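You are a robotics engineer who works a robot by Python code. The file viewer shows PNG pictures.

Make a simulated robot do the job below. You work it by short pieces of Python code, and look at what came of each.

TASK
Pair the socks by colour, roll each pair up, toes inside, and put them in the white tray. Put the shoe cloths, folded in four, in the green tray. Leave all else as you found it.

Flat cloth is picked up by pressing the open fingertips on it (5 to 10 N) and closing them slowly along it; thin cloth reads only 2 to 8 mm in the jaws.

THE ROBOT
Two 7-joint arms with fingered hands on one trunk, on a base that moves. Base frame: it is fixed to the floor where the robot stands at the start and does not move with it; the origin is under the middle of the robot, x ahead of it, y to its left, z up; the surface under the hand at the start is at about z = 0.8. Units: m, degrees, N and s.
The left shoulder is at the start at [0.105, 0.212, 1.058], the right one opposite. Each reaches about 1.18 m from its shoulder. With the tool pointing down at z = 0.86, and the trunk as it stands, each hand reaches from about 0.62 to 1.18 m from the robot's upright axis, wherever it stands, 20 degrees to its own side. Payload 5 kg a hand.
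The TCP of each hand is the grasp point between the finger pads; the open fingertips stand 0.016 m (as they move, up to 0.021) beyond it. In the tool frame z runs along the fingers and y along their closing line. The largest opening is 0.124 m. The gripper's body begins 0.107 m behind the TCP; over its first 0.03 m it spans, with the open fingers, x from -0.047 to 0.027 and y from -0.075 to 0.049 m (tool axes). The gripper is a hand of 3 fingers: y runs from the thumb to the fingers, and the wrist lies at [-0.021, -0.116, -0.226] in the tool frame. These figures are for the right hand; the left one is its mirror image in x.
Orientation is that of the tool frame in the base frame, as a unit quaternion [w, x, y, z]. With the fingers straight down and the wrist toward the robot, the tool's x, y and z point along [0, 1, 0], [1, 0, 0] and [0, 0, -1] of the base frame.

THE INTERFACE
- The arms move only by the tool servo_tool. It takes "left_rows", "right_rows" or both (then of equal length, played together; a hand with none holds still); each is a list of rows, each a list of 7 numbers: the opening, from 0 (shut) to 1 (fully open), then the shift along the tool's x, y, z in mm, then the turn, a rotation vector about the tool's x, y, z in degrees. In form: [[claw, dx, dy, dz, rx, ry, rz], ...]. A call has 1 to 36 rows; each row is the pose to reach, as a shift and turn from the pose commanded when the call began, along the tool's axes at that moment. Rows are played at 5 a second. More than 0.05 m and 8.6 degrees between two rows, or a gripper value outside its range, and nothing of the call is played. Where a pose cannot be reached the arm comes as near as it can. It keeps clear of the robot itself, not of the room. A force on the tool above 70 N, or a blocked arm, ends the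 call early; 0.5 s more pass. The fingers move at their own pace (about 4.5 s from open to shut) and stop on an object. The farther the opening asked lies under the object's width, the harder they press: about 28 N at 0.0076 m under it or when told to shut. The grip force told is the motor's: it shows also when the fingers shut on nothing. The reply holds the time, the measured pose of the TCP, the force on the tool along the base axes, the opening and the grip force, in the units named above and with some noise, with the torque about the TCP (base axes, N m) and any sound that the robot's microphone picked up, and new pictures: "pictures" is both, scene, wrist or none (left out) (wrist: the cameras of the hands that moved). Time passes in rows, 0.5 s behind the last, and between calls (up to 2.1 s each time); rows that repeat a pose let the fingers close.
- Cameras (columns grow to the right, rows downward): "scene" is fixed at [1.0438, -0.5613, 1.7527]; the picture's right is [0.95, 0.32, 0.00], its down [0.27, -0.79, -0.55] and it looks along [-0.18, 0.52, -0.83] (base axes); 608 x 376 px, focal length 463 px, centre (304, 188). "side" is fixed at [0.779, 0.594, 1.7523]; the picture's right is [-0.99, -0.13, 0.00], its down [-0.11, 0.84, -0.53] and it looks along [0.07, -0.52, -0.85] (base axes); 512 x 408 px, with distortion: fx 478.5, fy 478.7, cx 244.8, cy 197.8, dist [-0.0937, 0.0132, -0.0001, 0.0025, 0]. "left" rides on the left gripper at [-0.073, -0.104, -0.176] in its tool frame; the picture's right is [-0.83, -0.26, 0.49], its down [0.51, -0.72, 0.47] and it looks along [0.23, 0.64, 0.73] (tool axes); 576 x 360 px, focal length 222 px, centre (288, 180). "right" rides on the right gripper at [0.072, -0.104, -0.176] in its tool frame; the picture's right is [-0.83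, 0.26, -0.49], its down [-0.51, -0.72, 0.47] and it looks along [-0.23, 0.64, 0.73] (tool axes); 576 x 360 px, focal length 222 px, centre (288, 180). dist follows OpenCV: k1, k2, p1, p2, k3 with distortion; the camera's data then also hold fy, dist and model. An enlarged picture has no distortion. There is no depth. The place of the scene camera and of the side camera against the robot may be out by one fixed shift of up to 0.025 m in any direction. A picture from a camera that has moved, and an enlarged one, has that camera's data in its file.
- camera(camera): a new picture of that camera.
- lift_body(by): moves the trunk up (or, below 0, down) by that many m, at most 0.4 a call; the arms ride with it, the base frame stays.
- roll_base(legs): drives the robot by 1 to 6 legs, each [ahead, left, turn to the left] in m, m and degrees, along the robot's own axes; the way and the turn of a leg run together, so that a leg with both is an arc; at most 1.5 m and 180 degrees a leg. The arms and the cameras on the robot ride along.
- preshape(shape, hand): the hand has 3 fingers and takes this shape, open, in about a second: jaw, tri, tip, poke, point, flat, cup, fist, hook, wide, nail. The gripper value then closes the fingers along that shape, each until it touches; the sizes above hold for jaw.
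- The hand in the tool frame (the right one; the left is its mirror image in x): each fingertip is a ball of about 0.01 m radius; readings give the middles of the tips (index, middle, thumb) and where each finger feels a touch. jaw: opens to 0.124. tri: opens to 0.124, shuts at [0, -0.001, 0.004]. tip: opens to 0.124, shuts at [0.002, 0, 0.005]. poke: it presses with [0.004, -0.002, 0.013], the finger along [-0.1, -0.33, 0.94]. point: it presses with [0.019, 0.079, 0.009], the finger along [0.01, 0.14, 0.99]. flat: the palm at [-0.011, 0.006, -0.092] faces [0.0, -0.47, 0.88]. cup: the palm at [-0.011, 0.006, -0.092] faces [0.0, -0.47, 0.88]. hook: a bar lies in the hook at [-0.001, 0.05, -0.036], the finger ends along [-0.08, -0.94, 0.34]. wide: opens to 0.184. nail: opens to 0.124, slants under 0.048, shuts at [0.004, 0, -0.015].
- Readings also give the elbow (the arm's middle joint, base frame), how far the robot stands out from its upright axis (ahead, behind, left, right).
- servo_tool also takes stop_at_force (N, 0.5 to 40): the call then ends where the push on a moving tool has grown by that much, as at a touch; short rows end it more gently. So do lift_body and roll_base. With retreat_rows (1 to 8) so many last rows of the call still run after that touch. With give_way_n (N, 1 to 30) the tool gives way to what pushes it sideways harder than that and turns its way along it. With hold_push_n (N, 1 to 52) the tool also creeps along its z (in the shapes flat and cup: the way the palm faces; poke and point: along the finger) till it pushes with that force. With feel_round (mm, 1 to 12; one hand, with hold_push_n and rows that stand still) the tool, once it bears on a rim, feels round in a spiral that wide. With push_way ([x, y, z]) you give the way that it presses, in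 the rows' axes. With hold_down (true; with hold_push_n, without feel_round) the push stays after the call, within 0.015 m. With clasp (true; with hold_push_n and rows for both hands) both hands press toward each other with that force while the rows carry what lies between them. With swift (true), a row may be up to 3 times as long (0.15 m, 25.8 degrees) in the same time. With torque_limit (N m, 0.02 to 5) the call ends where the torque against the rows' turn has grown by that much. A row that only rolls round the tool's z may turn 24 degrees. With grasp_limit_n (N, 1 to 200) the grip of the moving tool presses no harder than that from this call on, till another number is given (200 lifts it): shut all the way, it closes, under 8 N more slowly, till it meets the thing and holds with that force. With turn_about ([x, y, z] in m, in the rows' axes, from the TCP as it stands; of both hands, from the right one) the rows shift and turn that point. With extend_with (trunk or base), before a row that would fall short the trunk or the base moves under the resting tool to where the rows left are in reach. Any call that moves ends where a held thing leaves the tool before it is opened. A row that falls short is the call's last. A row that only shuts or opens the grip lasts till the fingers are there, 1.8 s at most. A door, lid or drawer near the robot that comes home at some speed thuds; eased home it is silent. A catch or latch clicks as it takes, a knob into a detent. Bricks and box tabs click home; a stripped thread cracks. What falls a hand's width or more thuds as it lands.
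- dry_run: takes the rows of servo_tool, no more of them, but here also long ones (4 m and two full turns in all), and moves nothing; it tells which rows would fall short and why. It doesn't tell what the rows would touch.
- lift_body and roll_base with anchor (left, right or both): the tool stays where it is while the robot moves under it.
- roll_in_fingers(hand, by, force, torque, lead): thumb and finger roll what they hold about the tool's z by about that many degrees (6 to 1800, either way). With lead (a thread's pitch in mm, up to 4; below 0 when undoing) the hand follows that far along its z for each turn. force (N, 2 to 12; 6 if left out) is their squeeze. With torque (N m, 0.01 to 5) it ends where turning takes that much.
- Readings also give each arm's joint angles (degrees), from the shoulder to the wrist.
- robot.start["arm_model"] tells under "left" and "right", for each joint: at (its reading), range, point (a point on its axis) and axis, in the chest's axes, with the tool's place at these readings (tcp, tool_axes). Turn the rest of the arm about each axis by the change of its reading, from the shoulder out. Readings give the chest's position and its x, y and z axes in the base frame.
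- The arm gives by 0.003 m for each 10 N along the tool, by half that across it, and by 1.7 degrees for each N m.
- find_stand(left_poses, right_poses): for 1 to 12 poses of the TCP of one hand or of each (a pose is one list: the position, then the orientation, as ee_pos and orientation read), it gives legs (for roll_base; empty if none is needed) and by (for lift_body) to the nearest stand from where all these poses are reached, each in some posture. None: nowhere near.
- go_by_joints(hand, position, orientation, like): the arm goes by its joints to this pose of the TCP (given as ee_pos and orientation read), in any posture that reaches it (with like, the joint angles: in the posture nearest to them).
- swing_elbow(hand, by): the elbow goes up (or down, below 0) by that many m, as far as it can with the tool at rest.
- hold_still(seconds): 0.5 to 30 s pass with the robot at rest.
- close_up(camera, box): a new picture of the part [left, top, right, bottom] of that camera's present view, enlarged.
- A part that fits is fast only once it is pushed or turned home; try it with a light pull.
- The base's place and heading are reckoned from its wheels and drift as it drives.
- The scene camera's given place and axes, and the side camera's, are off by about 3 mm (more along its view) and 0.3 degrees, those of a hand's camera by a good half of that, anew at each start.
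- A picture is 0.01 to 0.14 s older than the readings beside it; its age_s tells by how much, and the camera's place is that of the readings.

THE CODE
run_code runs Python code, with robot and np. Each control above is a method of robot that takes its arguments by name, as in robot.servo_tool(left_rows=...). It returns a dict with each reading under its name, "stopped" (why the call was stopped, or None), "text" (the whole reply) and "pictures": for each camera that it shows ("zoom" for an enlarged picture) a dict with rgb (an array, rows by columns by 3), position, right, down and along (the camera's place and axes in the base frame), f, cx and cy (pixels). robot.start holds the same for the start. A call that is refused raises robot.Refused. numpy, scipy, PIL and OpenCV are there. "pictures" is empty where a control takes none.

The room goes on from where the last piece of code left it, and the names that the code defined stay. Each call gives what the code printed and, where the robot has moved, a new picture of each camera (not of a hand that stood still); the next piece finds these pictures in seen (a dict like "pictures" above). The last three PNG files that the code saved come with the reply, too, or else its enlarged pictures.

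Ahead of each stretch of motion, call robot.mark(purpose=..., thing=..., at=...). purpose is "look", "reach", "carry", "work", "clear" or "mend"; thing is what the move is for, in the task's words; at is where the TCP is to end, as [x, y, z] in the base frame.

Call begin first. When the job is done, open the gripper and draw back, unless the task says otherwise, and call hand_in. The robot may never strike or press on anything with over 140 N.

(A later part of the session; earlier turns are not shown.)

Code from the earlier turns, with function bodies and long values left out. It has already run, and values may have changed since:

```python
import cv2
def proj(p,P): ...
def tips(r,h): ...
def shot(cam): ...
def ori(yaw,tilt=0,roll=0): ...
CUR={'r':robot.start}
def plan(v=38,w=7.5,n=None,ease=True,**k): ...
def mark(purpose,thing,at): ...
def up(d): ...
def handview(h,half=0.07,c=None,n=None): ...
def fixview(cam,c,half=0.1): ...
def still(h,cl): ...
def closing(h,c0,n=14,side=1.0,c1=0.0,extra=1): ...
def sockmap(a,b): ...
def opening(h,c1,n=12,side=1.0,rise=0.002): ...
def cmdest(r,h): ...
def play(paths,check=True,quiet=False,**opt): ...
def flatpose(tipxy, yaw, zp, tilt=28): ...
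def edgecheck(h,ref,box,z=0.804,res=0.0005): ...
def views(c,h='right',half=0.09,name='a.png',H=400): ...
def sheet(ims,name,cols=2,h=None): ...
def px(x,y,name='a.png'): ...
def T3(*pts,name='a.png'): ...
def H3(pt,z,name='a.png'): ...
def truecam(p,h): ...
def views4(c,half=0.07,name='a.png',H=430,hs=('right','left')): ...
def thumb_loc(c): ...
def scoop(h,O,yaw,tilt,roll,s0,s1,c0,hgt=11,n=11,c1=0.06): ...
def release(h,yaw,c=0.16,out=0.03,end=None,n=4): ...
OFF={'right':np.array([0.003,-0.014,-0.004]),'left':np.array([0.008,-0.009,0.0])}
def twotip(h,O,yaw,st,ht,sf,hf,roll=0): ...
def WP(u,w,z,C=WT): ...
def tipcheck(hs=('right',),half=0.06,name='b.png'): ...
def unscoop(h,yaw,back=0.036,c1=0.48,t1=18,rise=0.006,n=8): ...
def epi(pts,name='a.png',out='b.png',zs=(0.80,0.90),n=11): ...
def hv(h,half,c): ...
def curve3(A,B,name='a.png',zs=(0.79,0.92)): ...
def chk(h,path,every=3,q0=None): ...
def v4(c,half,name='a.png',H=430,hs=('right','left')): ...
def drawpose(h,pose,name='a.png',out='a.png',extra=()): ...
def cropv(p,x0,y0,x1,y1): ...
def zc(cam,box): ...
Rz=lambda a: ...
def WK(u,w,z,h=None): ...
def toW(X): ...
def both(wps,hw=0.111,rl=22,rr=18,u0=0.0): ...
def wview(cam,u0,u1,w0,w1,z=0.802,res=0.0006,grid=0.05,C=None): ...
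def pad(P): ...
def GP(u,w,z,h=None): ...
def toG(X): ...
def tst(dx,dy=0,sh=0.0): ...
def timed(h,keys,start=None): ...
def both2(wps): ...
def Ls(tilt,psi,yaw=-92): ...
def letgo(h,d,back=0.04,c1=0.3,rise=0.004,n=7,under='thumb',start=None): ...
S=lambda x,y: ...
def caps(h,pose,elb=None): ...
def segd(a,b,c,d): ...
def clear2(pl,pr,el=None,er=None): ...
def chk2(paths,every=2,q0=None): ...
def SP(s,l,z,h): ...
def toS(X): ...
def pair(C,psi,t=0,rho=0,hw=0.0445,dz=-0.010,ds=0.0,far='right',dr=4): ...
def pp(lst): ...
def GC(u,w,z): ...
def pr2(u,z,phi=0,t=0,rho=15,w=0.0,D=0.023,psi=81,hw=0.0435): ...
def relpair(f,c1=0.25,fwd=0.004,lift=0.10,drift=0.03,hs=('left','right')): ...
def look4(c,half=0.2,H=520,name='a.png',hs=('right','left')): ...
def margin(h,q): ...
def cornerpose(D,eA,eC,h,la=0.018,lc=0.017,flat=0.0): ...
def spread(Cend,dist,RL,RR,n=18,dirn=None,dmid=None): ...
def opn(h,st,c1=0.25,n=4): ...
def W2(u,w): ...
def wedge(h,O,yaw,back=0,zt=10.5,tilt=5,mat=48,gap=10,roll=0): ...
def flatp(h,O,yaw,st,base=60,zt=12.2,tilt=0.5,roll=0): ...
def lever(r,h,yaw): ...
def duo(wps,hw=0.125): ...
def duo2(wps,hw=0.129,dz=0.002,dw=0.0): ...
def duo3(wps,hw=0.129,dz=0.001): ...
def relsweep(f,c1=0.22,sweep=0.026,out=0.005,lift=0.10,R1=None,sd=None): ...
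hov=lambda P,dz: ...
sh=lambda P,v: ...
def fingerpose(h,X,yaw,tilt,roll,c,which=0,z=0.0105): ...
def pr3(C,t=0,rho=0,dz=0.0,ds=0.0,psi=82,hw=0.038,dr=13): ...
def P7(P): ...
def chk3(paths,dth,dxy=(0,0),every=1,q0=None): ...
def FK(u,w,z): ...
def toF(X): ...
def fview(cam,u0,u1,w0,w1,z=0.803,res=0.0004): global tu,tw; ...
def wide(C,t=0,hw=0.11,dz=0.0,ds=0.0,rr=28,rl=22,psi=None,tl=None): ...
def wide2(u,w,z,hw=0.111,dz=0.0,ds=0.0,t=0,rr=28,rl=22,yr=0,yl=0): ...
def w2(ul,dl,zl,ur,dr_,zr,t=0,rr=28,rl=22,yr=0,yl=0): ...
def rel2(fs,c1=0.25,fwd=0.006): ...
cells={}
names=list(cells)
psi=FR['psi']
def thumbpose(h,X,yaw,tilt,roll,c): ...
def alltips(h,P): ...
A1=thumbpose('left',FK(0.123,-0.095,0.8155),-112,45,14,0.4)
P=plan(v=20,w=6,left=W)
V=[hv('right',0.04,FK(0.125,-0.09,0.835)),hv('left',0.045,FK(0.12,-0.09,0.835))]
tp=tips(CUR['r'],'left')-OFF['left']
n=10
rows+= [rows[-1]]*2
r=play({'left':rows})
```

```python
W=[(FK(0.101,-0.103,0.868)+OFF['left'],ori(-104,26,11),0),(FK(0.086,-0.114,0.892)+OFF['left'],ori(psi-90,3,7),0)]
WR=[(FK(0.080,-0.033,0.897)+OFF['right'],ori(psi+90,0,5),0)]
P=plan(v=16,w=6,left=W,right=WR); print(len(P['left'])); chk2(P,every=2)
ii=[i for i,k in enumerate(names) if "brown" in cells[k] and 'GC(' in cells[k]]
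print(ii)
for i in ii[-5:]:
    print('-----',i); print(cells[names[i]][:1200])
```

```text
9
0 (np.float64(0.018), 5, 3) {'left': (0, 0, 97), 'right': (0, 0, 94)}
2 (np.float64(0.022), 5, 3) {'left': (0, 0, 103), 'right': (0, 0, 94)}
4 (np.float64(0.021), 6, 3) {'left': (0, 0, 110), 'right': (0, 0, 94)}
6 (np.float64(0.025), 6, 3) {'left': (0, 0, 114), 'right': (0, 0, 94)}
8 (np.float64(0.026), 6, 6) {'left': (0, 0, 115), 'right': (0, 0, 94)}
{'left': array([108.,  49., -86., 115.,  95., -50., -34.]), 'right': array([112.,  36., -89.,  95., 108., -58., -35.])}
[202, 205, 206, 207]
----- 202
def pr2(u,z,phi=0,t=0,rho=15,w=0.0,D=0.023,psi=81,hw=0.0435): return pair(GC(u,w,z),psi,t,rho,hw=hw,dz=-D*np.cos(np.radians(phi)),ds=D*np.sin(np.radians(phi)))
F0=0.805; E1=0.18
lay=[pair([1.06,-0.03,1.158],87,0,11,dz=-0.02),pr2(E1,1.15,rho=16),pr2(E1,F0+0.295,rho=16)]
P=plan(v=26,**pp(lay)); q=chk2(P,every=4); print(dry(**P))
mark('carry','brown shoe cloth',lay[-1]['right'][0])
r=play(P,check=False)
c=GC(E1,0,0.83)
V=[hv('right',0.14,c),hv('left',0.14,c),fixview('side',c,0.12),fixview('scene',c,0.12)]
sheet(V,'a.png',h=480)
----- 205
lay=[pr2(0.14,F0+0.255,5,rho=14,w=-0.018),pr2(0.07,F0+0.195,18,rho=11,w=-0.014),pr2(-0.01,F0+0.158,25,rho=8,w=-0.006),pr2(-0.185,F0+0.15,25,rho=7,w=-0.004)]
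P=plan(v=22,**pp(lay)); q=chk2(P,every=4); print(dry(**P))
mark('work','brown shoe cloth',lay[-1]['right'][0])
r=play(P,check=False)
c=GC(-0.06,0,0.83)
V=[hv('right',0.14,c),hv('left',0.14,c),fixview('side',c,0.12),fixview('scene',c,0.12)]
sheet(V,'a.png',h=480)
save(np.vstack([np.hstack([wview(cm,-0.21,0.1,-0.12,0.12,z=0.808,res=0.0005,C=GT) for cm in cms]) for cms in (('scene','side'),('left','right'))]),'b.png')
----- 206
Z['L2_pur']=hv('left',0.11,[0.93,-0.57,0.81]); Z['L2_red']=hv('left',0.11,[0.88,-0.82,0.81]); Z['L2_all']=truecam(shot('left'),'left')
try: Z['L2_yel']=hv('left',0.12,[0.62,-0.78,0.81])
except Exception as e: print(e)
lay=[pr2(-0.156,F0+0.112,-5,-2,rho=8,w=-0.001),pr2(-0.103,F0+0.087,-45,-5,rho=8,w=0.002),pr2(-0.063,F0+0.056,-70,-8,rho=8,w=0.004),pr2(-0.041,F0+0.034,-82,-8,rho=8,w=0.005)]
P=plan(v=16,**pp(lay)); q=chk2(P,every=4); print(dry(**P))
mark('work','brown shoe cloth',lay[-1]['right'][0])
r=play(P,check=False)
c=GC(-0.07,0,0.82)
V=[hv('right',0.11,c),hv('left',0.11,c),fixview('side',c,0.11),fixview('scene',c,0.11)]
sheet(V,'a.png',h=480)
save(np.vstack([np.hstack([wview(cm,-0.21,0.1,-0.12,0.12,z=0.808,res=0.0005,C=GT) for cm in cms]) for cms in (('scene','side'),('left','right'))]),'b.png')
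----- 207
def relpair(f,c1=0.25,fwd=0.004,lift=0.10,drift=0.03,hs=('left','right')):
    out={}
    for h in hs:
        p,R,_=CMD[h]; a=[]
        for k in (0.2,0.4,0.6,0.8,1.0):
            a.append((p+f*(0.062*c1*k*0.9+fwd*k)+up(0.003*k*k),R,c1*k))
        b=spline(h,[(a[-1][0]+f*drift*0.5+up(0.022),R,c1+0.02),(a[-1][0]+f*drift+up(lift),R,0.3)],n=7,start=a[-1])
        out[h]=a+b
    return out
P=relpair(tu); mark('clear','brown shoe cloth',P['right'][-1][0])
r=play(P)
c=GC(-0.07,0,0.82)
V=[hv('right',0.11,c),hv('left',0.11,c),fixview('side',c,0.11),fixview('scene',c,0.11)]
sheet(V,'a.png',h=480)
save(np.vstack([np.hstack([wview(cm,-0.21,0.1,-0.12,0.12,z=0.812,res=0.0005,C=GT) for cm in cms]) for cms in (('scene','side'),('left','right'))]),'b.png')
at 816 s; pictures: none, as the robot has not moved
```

```python
W=[(FK(0.101,-0.103,0.868)+OFF['left'],ori(-104,26,11),0),(FK(0.082,-0.113,0.900)+OFF['left'],ori(psi-93,7,8),0),(FK(0.045,-0.112,0.955)+OFF['left'],ori(psi-90,0,8),0)]
WR=[(FK(0.083,-0.032,0.892)+OFF['right'],ori(psi+90,0,4),0),(FK(0.076,-0.032,0.907)+OFF['right'],ori(psi+90,0,5),0),(FK(0.045,-0.032,0.955)+OFF['right'],ori(psi+90,0,6),0)]
P={'left':timed('left',[(3,)+W[0],(7,)+W[1],(11,)+W[2]]),'right':timed('right',[(3,)+WR[0],(7,)+WR[1],(11,)+WR[2]])}
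chk2(P,every=2)
print([round(np.linalg.norm((a[0]-OFF['left'])-(b[0]-OFF['right']))*1000) for a,b in zip(P['left'],P['right'])])
mark('carry','yellow shoe cloth',FK(0.045,-0.072,0.955))
r=play(P)
c=FK(0.02,-0.07,0.9)
sheet([hv('right',0.11,c),hv('left',0.11,c),fixview('side',c,0.12),fixview('scene',c,0.13)],'a.png',h=540)
```

```text
0 (np.float64(0.018), 5, 3) {'left': (0, 0, 100), 'right': (0, 0, 94)}
2 (np.float64(0.02), 6, 3) {'left': (0, 0, 106), 'right': (0, 0, 95)}
4 (np.float64(0.023), 6, 3) {'left': (0, 0, 111), 'right': (0, 0, 94)}
6 (np.float64(0.028), 6, 6) {'left': (0, 0, 114), 'right': (0, 0, 94)}
8 (np.float64(0.029), 6, 6) {'left': (0, 0, 115), 'right': (0, 0, 95)}
10 (np.float64(0.03), 6, 6) {'left': (0, 0, 115), 'right': (0, 0, 95)}
{'left': array([115.,  43., -85., 116.,  94., -55., -25.]), 'right': array([115.,  40., -86.,  96., 112., -63., -35.])}
[81, 79, 77, 78, 79, 81, 82, 81, 81, 80, 80]
t 818.8 stopped: None
  left [0.8404, -0.1467, 0.9573] w 0.0037 gf 27.6 F [1.1, -0.8, -0.5] q [113.9, 43.3, -84.4, 115.9, 93.6, -56.1, -24.8] elb [0.6698, 0.3789, 1.1618]
  right [0.922, -0.1616, 0.9517] w 0.0047 gf 28.2 F [-1.3, 0.0, 0.0] q [115.3, 39.7, -86.3, 96.0, 111.9, -62.6, -35.5] elb [0.6811, -0.6239, 1.1681]
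   left joints allow a turn about the tool's z of: [100.0, -170.0] | right joints allow a turn about the tool's z of: [70.0, -140.0]
at 819 s; pictures: scene, right, left, side, a.png
```

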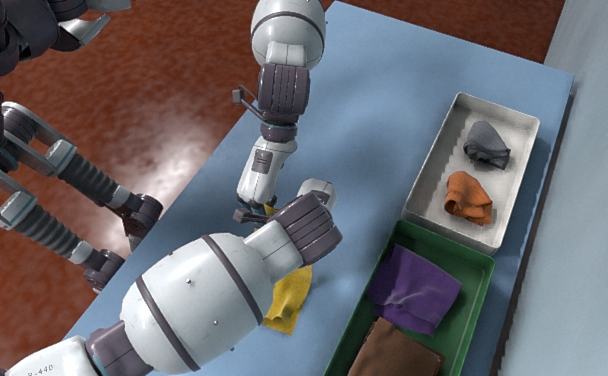

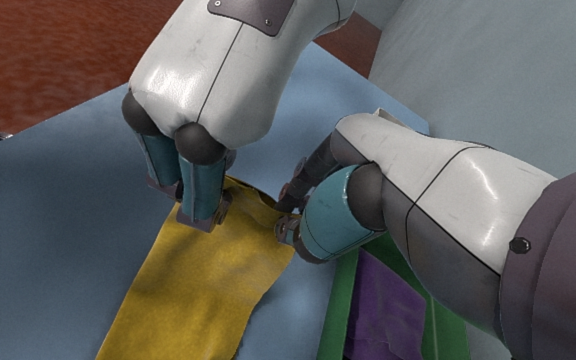

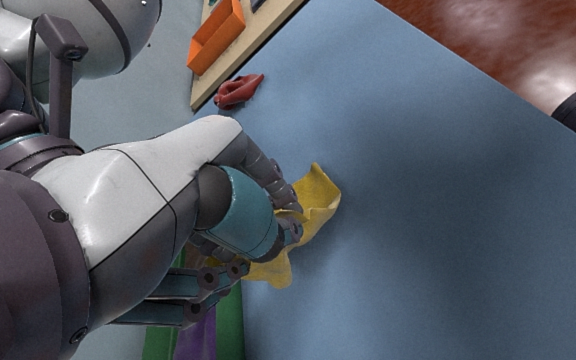

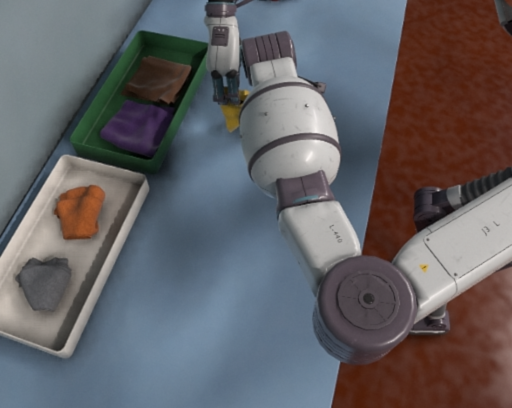

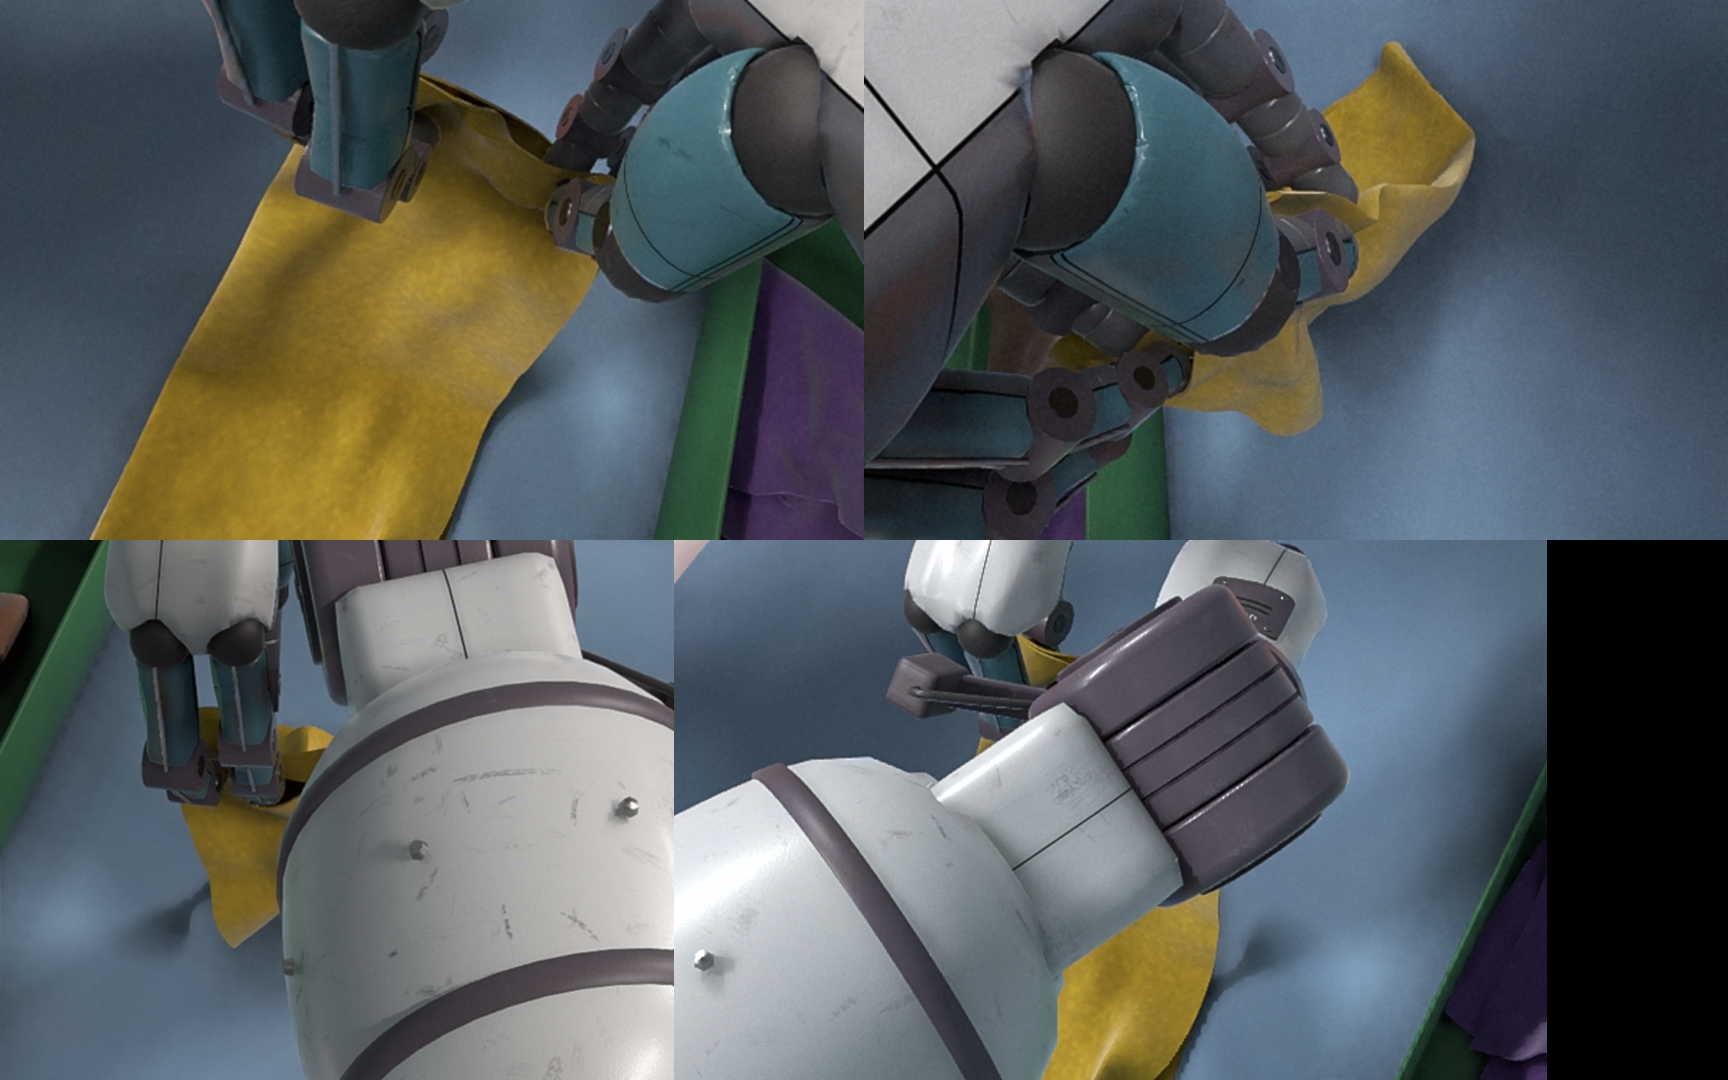

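```python
V=[hv('right',0.05,FK(0.05,-0.075,0.965)),hv('left',0.05,FK(0.05,-0.09,0.965)),fixview('side',FK(0.045,-0.04,0.96),0.045),fixview('scene',FK(0.045,-0.09,0.97),0.045)]
sheet(V,'b.png',h=540)
for nm,pts in [('L top',((1280,190),(1018,635))),('R top',((200,708),(1055,352))),('bulge',((235,947),(1165,405))),('tube kink',((1473,137),(195,345)))]:
    X,e=T3(*pts); print(nm,toF(X),e)
```

```text
L top [  47.9 -125.7  185.7] [0.0006 0.0006]
R top [ 38.8 -13.4 172.9] [0. 0.]
bulge [ 80.1 -31.6 115.2] [0.0308 0.0308]
tube kink [ -26.8 -144.    34.2] [0.0017 0.0017]
at 819 s; pictures: b.png
```

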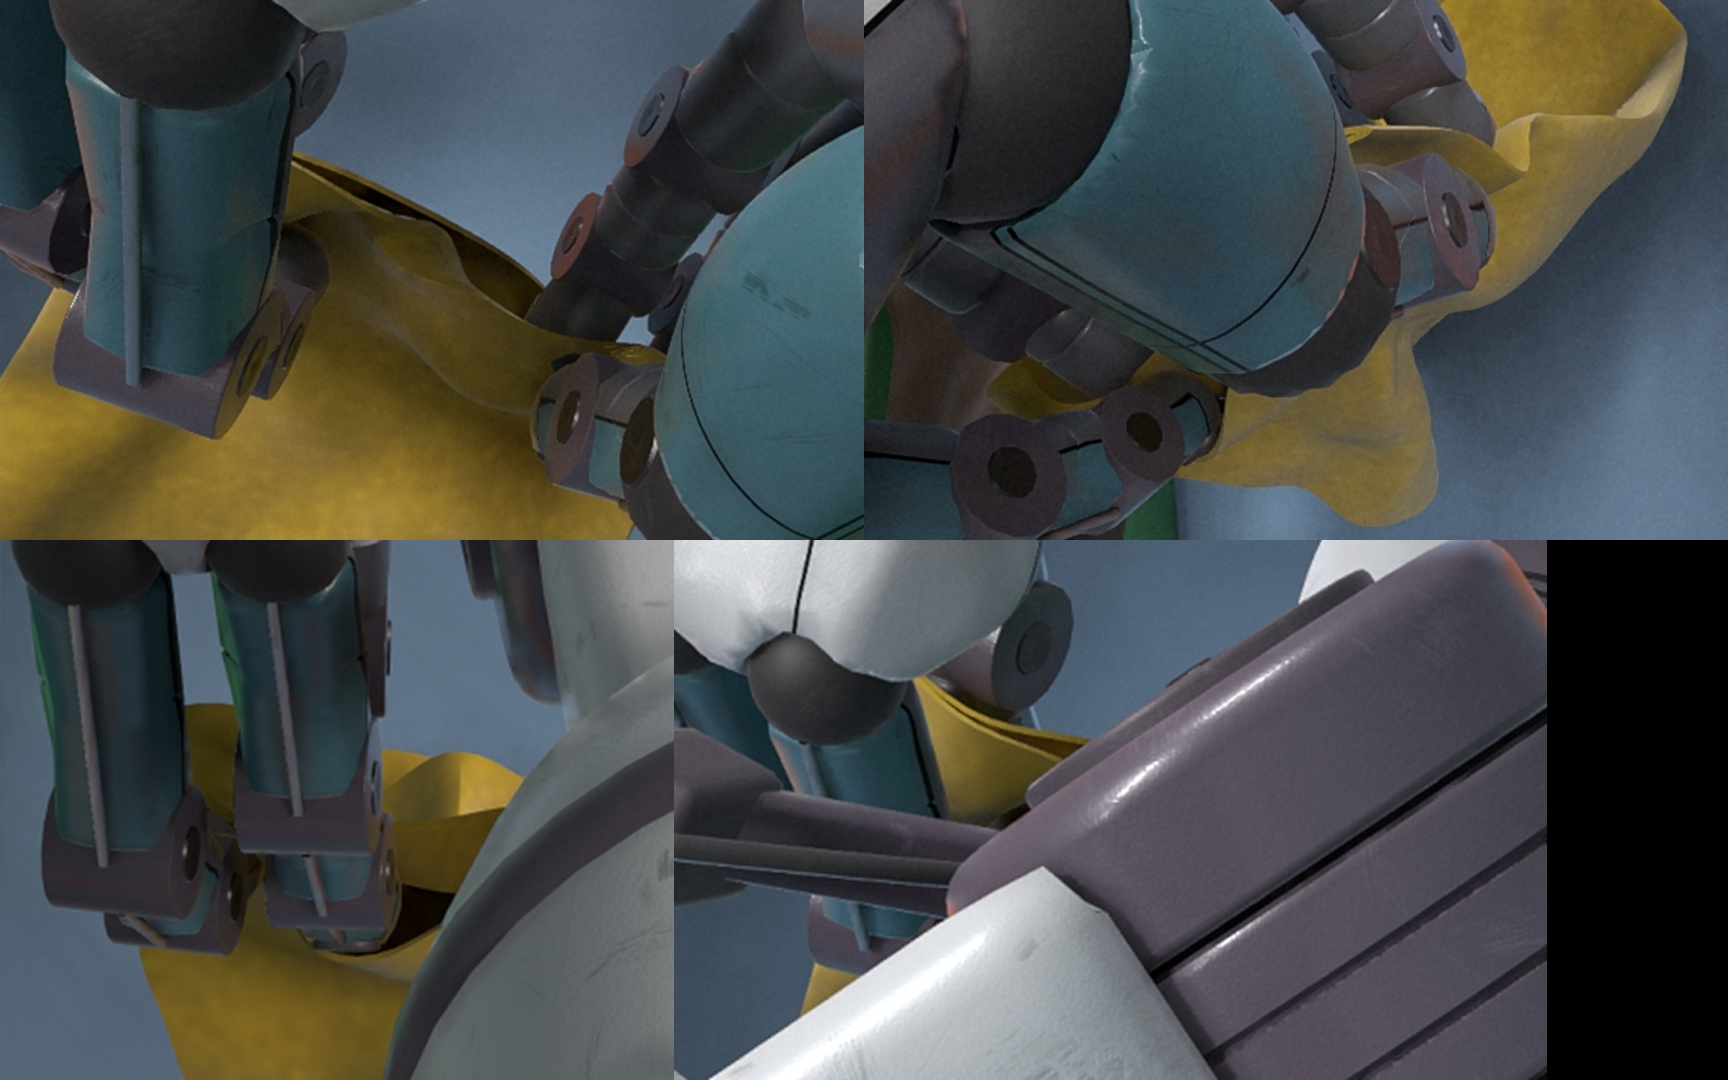

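```python
for z in (0.803,0.815,0.83): print(z,'side kink',toF(H3((235,947),z)),'L kink',toF(H3((1165,405),z)),'L bulge',toF(H3((1290,435),z)),'R',toF(H3((497,410),z)),toF(H3((520,375),z)))
c=FK(-0.02,-0.02,0.84)
V=[hv('right',0.11,FK(-0.06,-0.04,0.83)),hv('left',0.07,FK(0.02,-0.04,0.85)),fixview('side',FK(0.0,-0.01,0.85),0.07),fixview('scene',FK(-0.06,-0.03,0.83),0.11)]
sheet(V,'c.png',h=540)
```

```text
0.803 side kink [ 27.9 -22.4   3. ] L kink [ -8.1 108.9   3. ] L bulge [43.5 22.2  3. ] R [-0.5 -0.1  3. ] [19.6  6.1  3. ]
0.815 side kink [ 37.5 -24.6  15. ] L kink [-2.1 96.9 15. ] L bulge [47.5 13.3 15. ] R [-2.6 -3.3 15. ] [16.8  2.8 15. ]
0.83 side kink [ 49.5 -27.5  30. ] L kink [ 5.4 81.8 30. ] L bulge [52.6  2.5 30. ] R [-5.2 -7.2 30. ] [13.2 -1.4 30. ]
at 819 s; pictures: c.png
```

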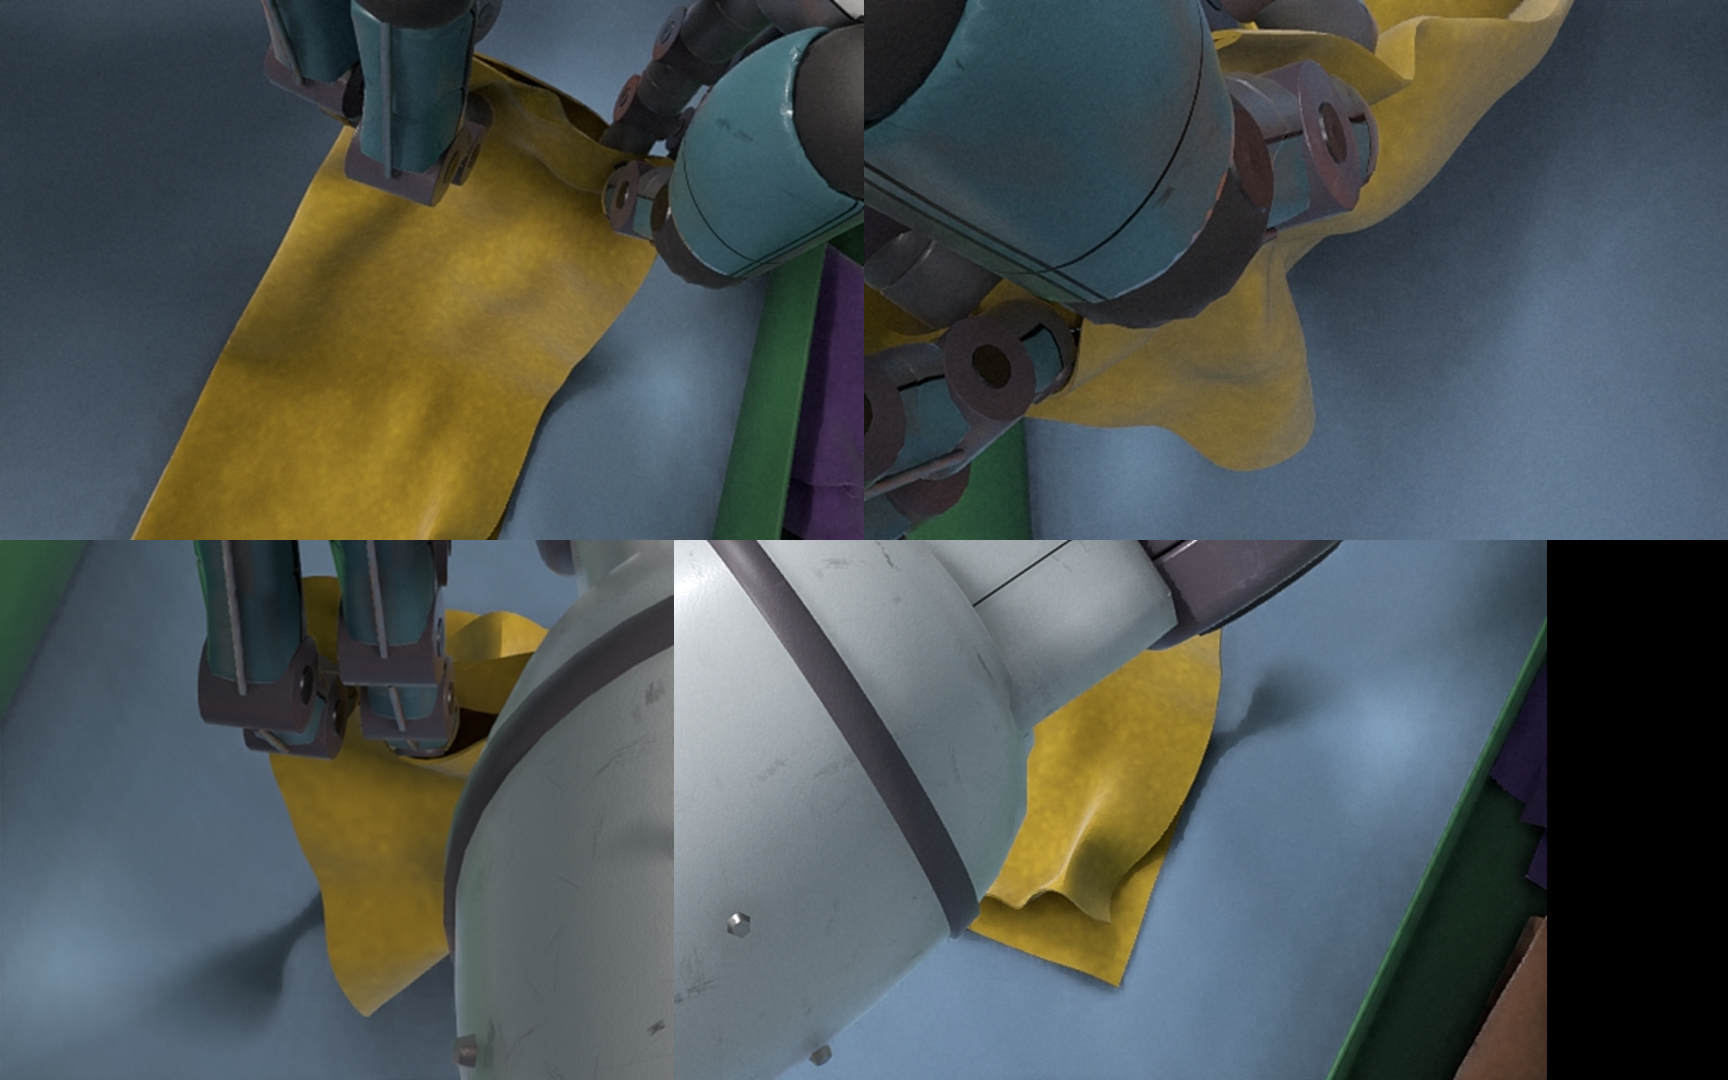

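```python
X,e=T3((368,1015),(1262,470),name='c.png'); print('bulge',toF(X),e)
X,e=T3((275,765),(1030,415),name='c.png'); print('far edge top',toF(X),e)
X,e=T3((325,880),(1170,428),name='c.png'); print('far edge mid',toF(X),e)
for nm,pt,z in [('bot corner',(1118,987),0.802),('top corner',(1110,921),0.806),('bot end',(975,930),0.802),('top end',(990,897),0.808),('ripple',(1050,892),0.82),('bot far edge',(1170,850),0.802)]:
    print(nm,toF(H3(pt,z,name='c.png')))
p=truecam(shot('right'),'right'); 
V=[hv('right',0.07,FK(-0.12,-0.05,0.81)),hv('left',0.06,FK(-0.11,-0.10,0.81)),fixview('scene',FK(-0.12,-0.04,0.81),0.06)]
sheet(V,'b.png',h=500)
```

```text
bulge [ 69.6 -29.7  63.3] [0.006 0.006]
far edge top [ 49.   -6.4 118.2] [0.0007 0.0007]
far edge mid [ 55.  -18.9  87. ] [0.0001 0.0001]
bot corner [-118.3   -3.8    2. ]
top corner [-95.9 -16.5   6. ]
bot end [-118.5  -66.9    2. ]
top end [-105.4  -65.6    8. ]
ripple [-97.9 -41.5  20. ]
bot far edge [-58.2  -5.3   2. ]
at 819 s; pictures: b.png
```

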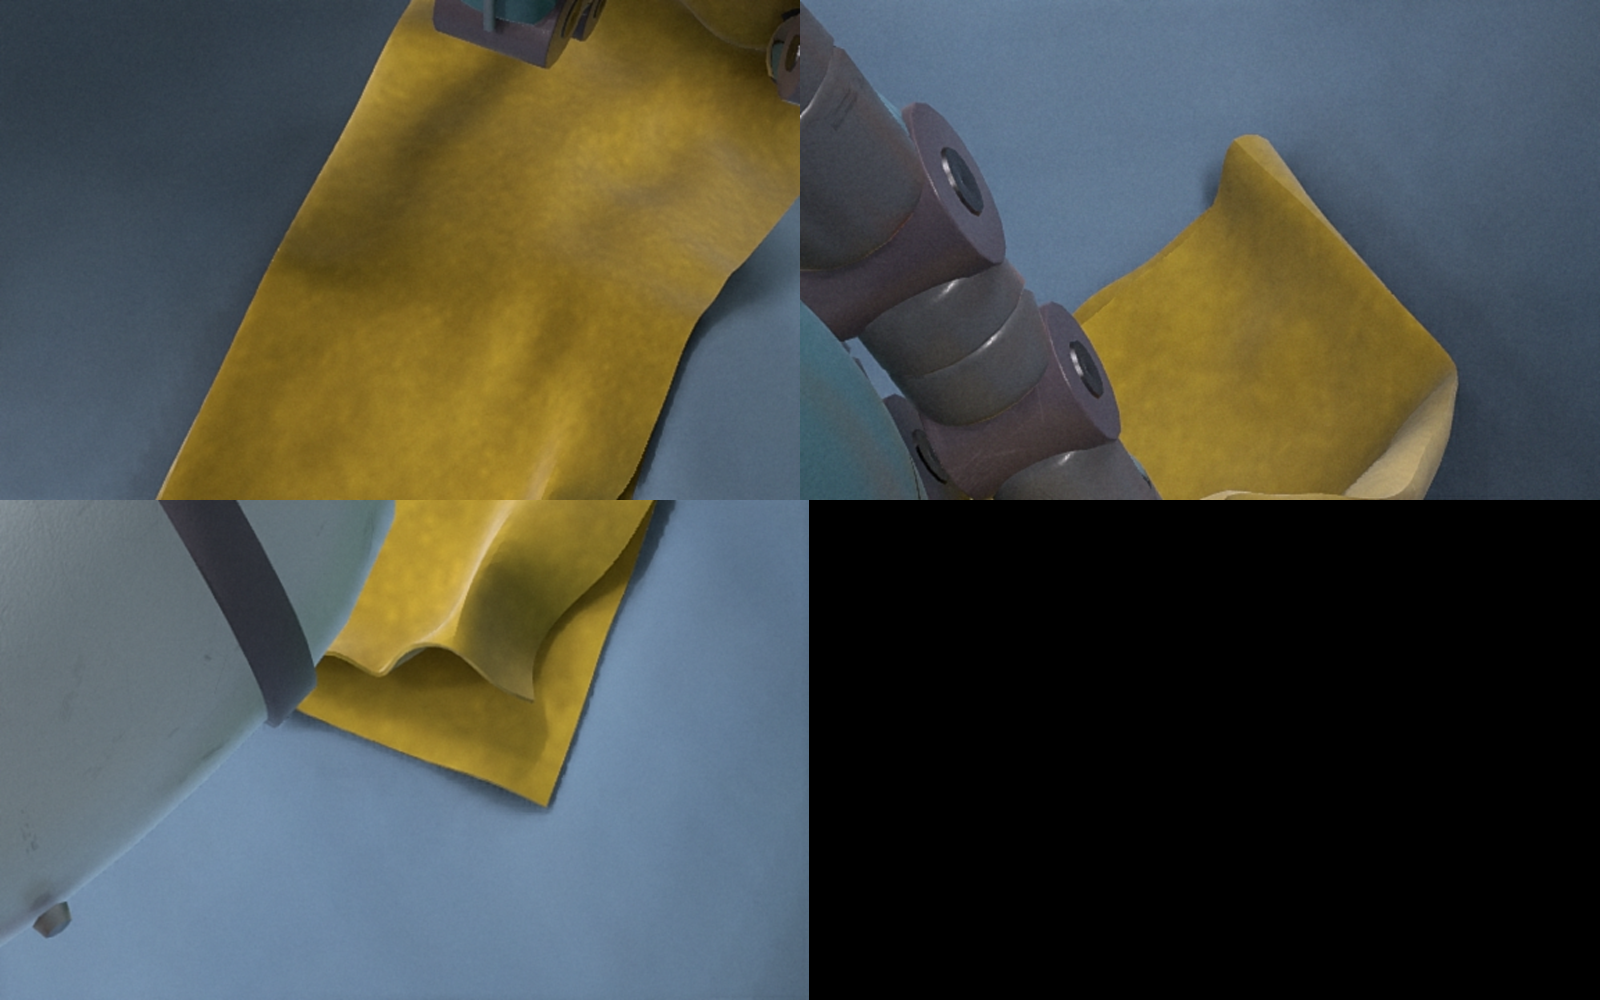

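```python
V=[hv('right',0.085,FK(0.0,-0.01,0.87)),fixview('scene',FK(-0.02,-0.0,0.85),0.08)]
sheet(V,'b.png',h=600)
```

```text
at 819 s; pictures: b.png
```

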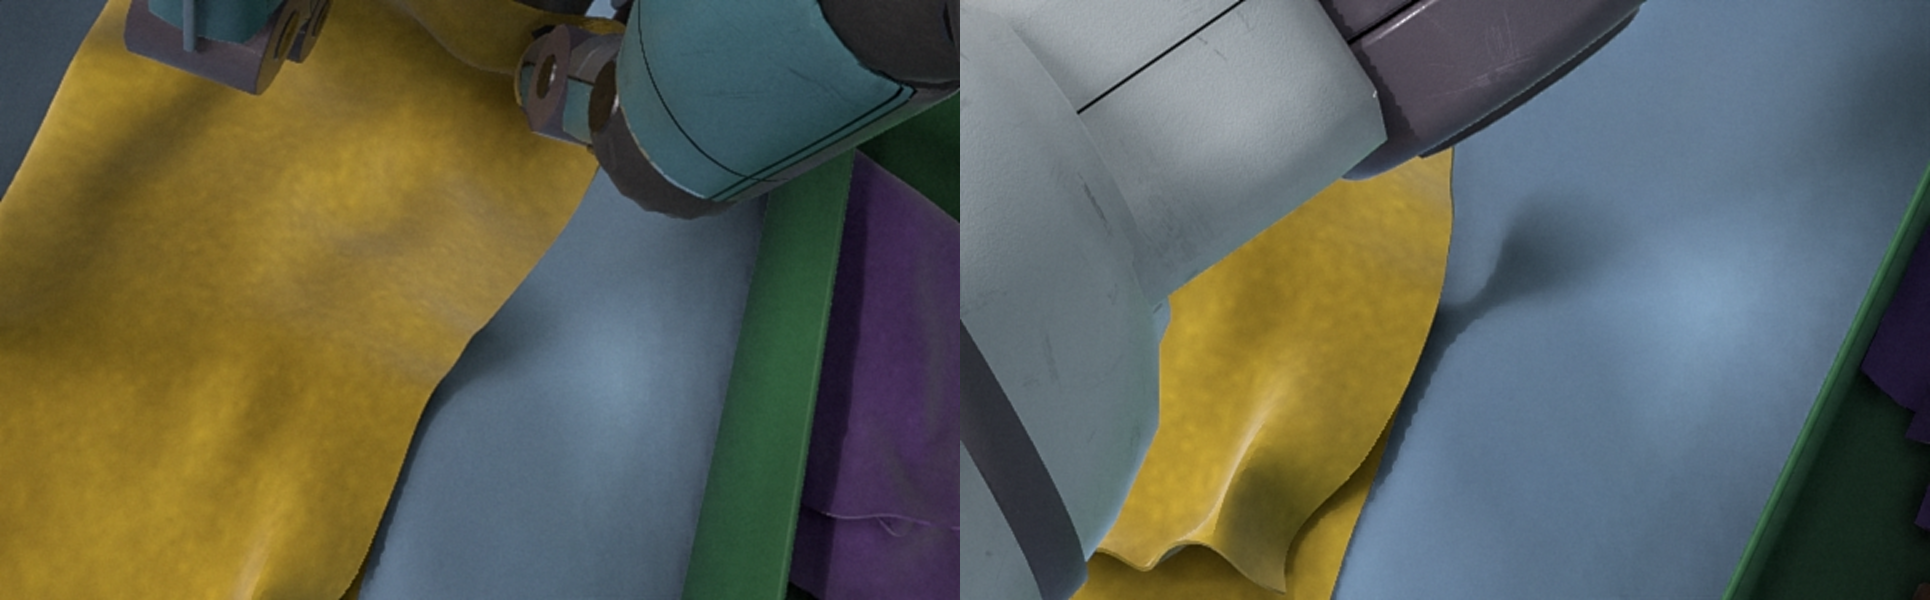

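```python
B=[(1452,150),(1453,200),(1450,250),(1443,295),(1430,335),(1410,385),(1390,425),(1365,460),(1335,485),(1305,515),(1290,545),(1284,592)]
A=[(598,170),(575,215),(540,262),(510,298),(478,333),(440,385),(415,440),(390,500),(365,560)]
X=curve3(A,B,name='b.png',zs=(0.79,0.96))
print([toF(x).round().tolist() for x in X])
```

```text
(598, 170) [([0.951, -0.167, 0.913], 175.2)]
(575, 215) [([0.952, -0.176, 0.901], 123.3)]
(540, 262) [([0.95, -0.187, 0.887], 63.3)]
(510, 298) [([0.946, -0.197, 0.879], 15.9)]
(478, 333) [([0.946, -0.204, 0.857], 0.6)]
(440, 385) [([0.948, -0.214, 0.824], 0.2)]
(415, 440) [([0.948, -0.229, 0.813], 0.5)]
(390, 500) [([0.946, -0.246, 0.81], 0.7)]
(365, 560) [([0.944, -0.261, 0.812], 0.5)]
[[44.0, -5.0, 113.0], [34.0, -4.0, 101.0], [23.0, -5.0, 87.0], [13.0, -8.0, 79.0], [6.0, -8.0, 58.0], [-4.0, -6.0, 24.0], [-19.0, -5.0, 14.0], [-36.0, -6.0, 10.0], [-51.0, -8.0, 12.0]]
at 819 s; pictures: none, as the robot has not moved
```

```python
V=[hv('left',0.06,FK(-0.11,-0.10,0.81))]; sheet(V,'b.png',h=500)
print('tube end',[toF(H3((450,137),z,name='b.png')) for z in (0.81,0.82,0.83)])
L1=(FK(0.088,-0.112,0.915)+OFF['left'],ori(psi-90,14,9),0); L2=(FK(0.122,-0.111,0.868)+OFF['left'],ori(psi-90,34,11),0)
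R1=(FK(0.076,-0.035,0.908)+OFF['right'],ori(psi+90,-8,6),0); R2=(FK(0.104,-0.037,0.860)+OFF['right'],ori(psi+90,-20,7),0)
P=plan(v=16,w=5,left=[L1,L2],right=[R1,R2]); print(len(P['left'])); q=chk2(P,every=2)
print([round(np.linalg.norm((a[0]-OFF['left'])-(b[0]-OFF['right']))*1000) for a,b in zip(P['left'],P['right'])])
# later regrip pose
for t in (-30,-40):
    G=fingerpose('right',FK(0.15,-0.04,0),psi+90,t,6,0.4,0,z=0.013); print(t,alltips('right',G)); chk2({'left':[L2],'right':[G]},q0=q)
```

```text
tube end [array([-130. , -124.2,   10. ]), array([-120.9, -126.9,   20. ]), array([-111.8, -129.7,   30. ])]
10
0 (np.float64(0.029), 6, 6) {'left': (0, 0, 115), 'right': (0, 0, 95)}
2 (np.float64(0.029), 6, 6) {'left': (0, 0, 116), 'right': (0, 0, 95)}
4 (np.float64(0.029), 4, 2) {'left': (0, 0, 116), 'right': (0, 0, 93)}
6 (np.float64(0.028), 4, 2) {'left': (0, 0, 114), 'right': (0, 0, 91)}
8 (np.float64(0.027), 4, 2) {'left': (0, 0, 111), 'right': (0, 0, 88)}
9 (np.float64(0.027), 4, 2) {'left': (0, 0, 111), 'right': (0, 0, 88)}
{'left': array([ 81.,  58., -67., 111., 131., -36., -79.]), 'right': array([117.,  24., -98.,  88., 101., -68., -23.])}
[80, 79, 79, 79, 78, 78, 78, 77, 77, 77]
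-30 [array([150., -40.,  10.]), array([149., -16.,   8.]), array([ 89., -32.,  46.])]
0 (np.float64(0.034), 4, 1) {'left': (0, 0, 111), 'right': (0, 0, 82)}
{'left': array([ 81.,  58., -67., 111., 131., -36., -79.]), 'right': array([ 118.,   17., -102.,   83.,   97.,  -72.,  -20.])}
-40 [array([150., -40.,  10.]), array([148., -16.,   9.]), array([ 96., -32.,  56.])]
0 (np.float64(0.025), 6, 8) {'left': (0, 0, 111), 'right': (0, 0, 78)}
{'left': array([ 81.,  58., -67., 111., 131., -36., -79.]), 'right': array([ 120.,   11., -105.,   78.,   97.,  -79.,  -18.])}
at 819 s; pictures: b.png
```

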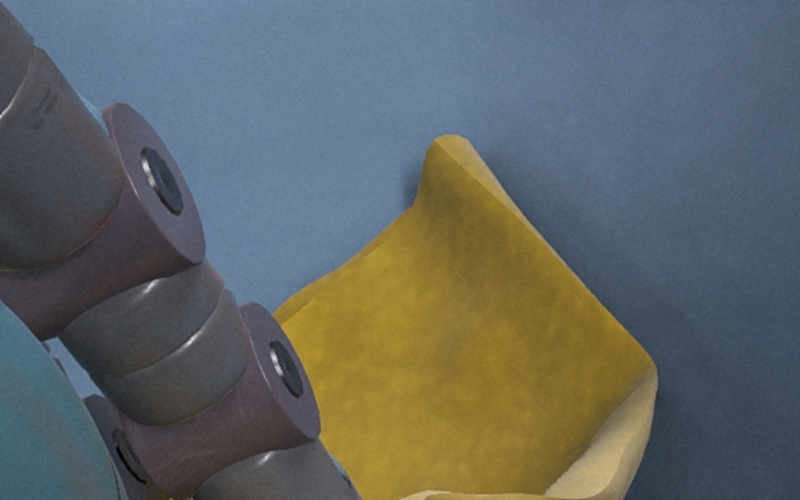

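```python
mark('mend','yellow shoe cloth',FK(0.113,-0.074,0.864))
r=play(P)
c=FK(0.09,-0.06,0.84)
sheet([hv('right',0.09,c),hv('left',0.08,c),fixview('side',c,0.08),fixview('scene',FK(0.0,-0.04,0.83),0.13)],'a.png',h=540)
```

```text
t 821.5 stopped: None
  left [0.8456, -0.07, 0.8712] w 0.0037 gf 28.0 F [0.7, -1.8, -0.9] q [81.1, 58.3, -67.3, 111.1, 131.2, -36.0, -79.7] elb [0.5251, 0.4679, 1.034]
  right [0.9206, -0.1011, 0.8575] w 0.0047 gf 28.0 F [-1.5, 0.9, 0.9] q [117.7, 24.3, -98.0, 88.1, 101.0, -68.0, -23.5] elb [0.7418, -0.5108, 1.175]
   left joints allow a turn about the tool's z of: [150.0, -30.0] | right joints allow a turn about the tool's z of: [200.0, -140.0]
at 822 s; pictures: scene, right, left, side, a.png
```

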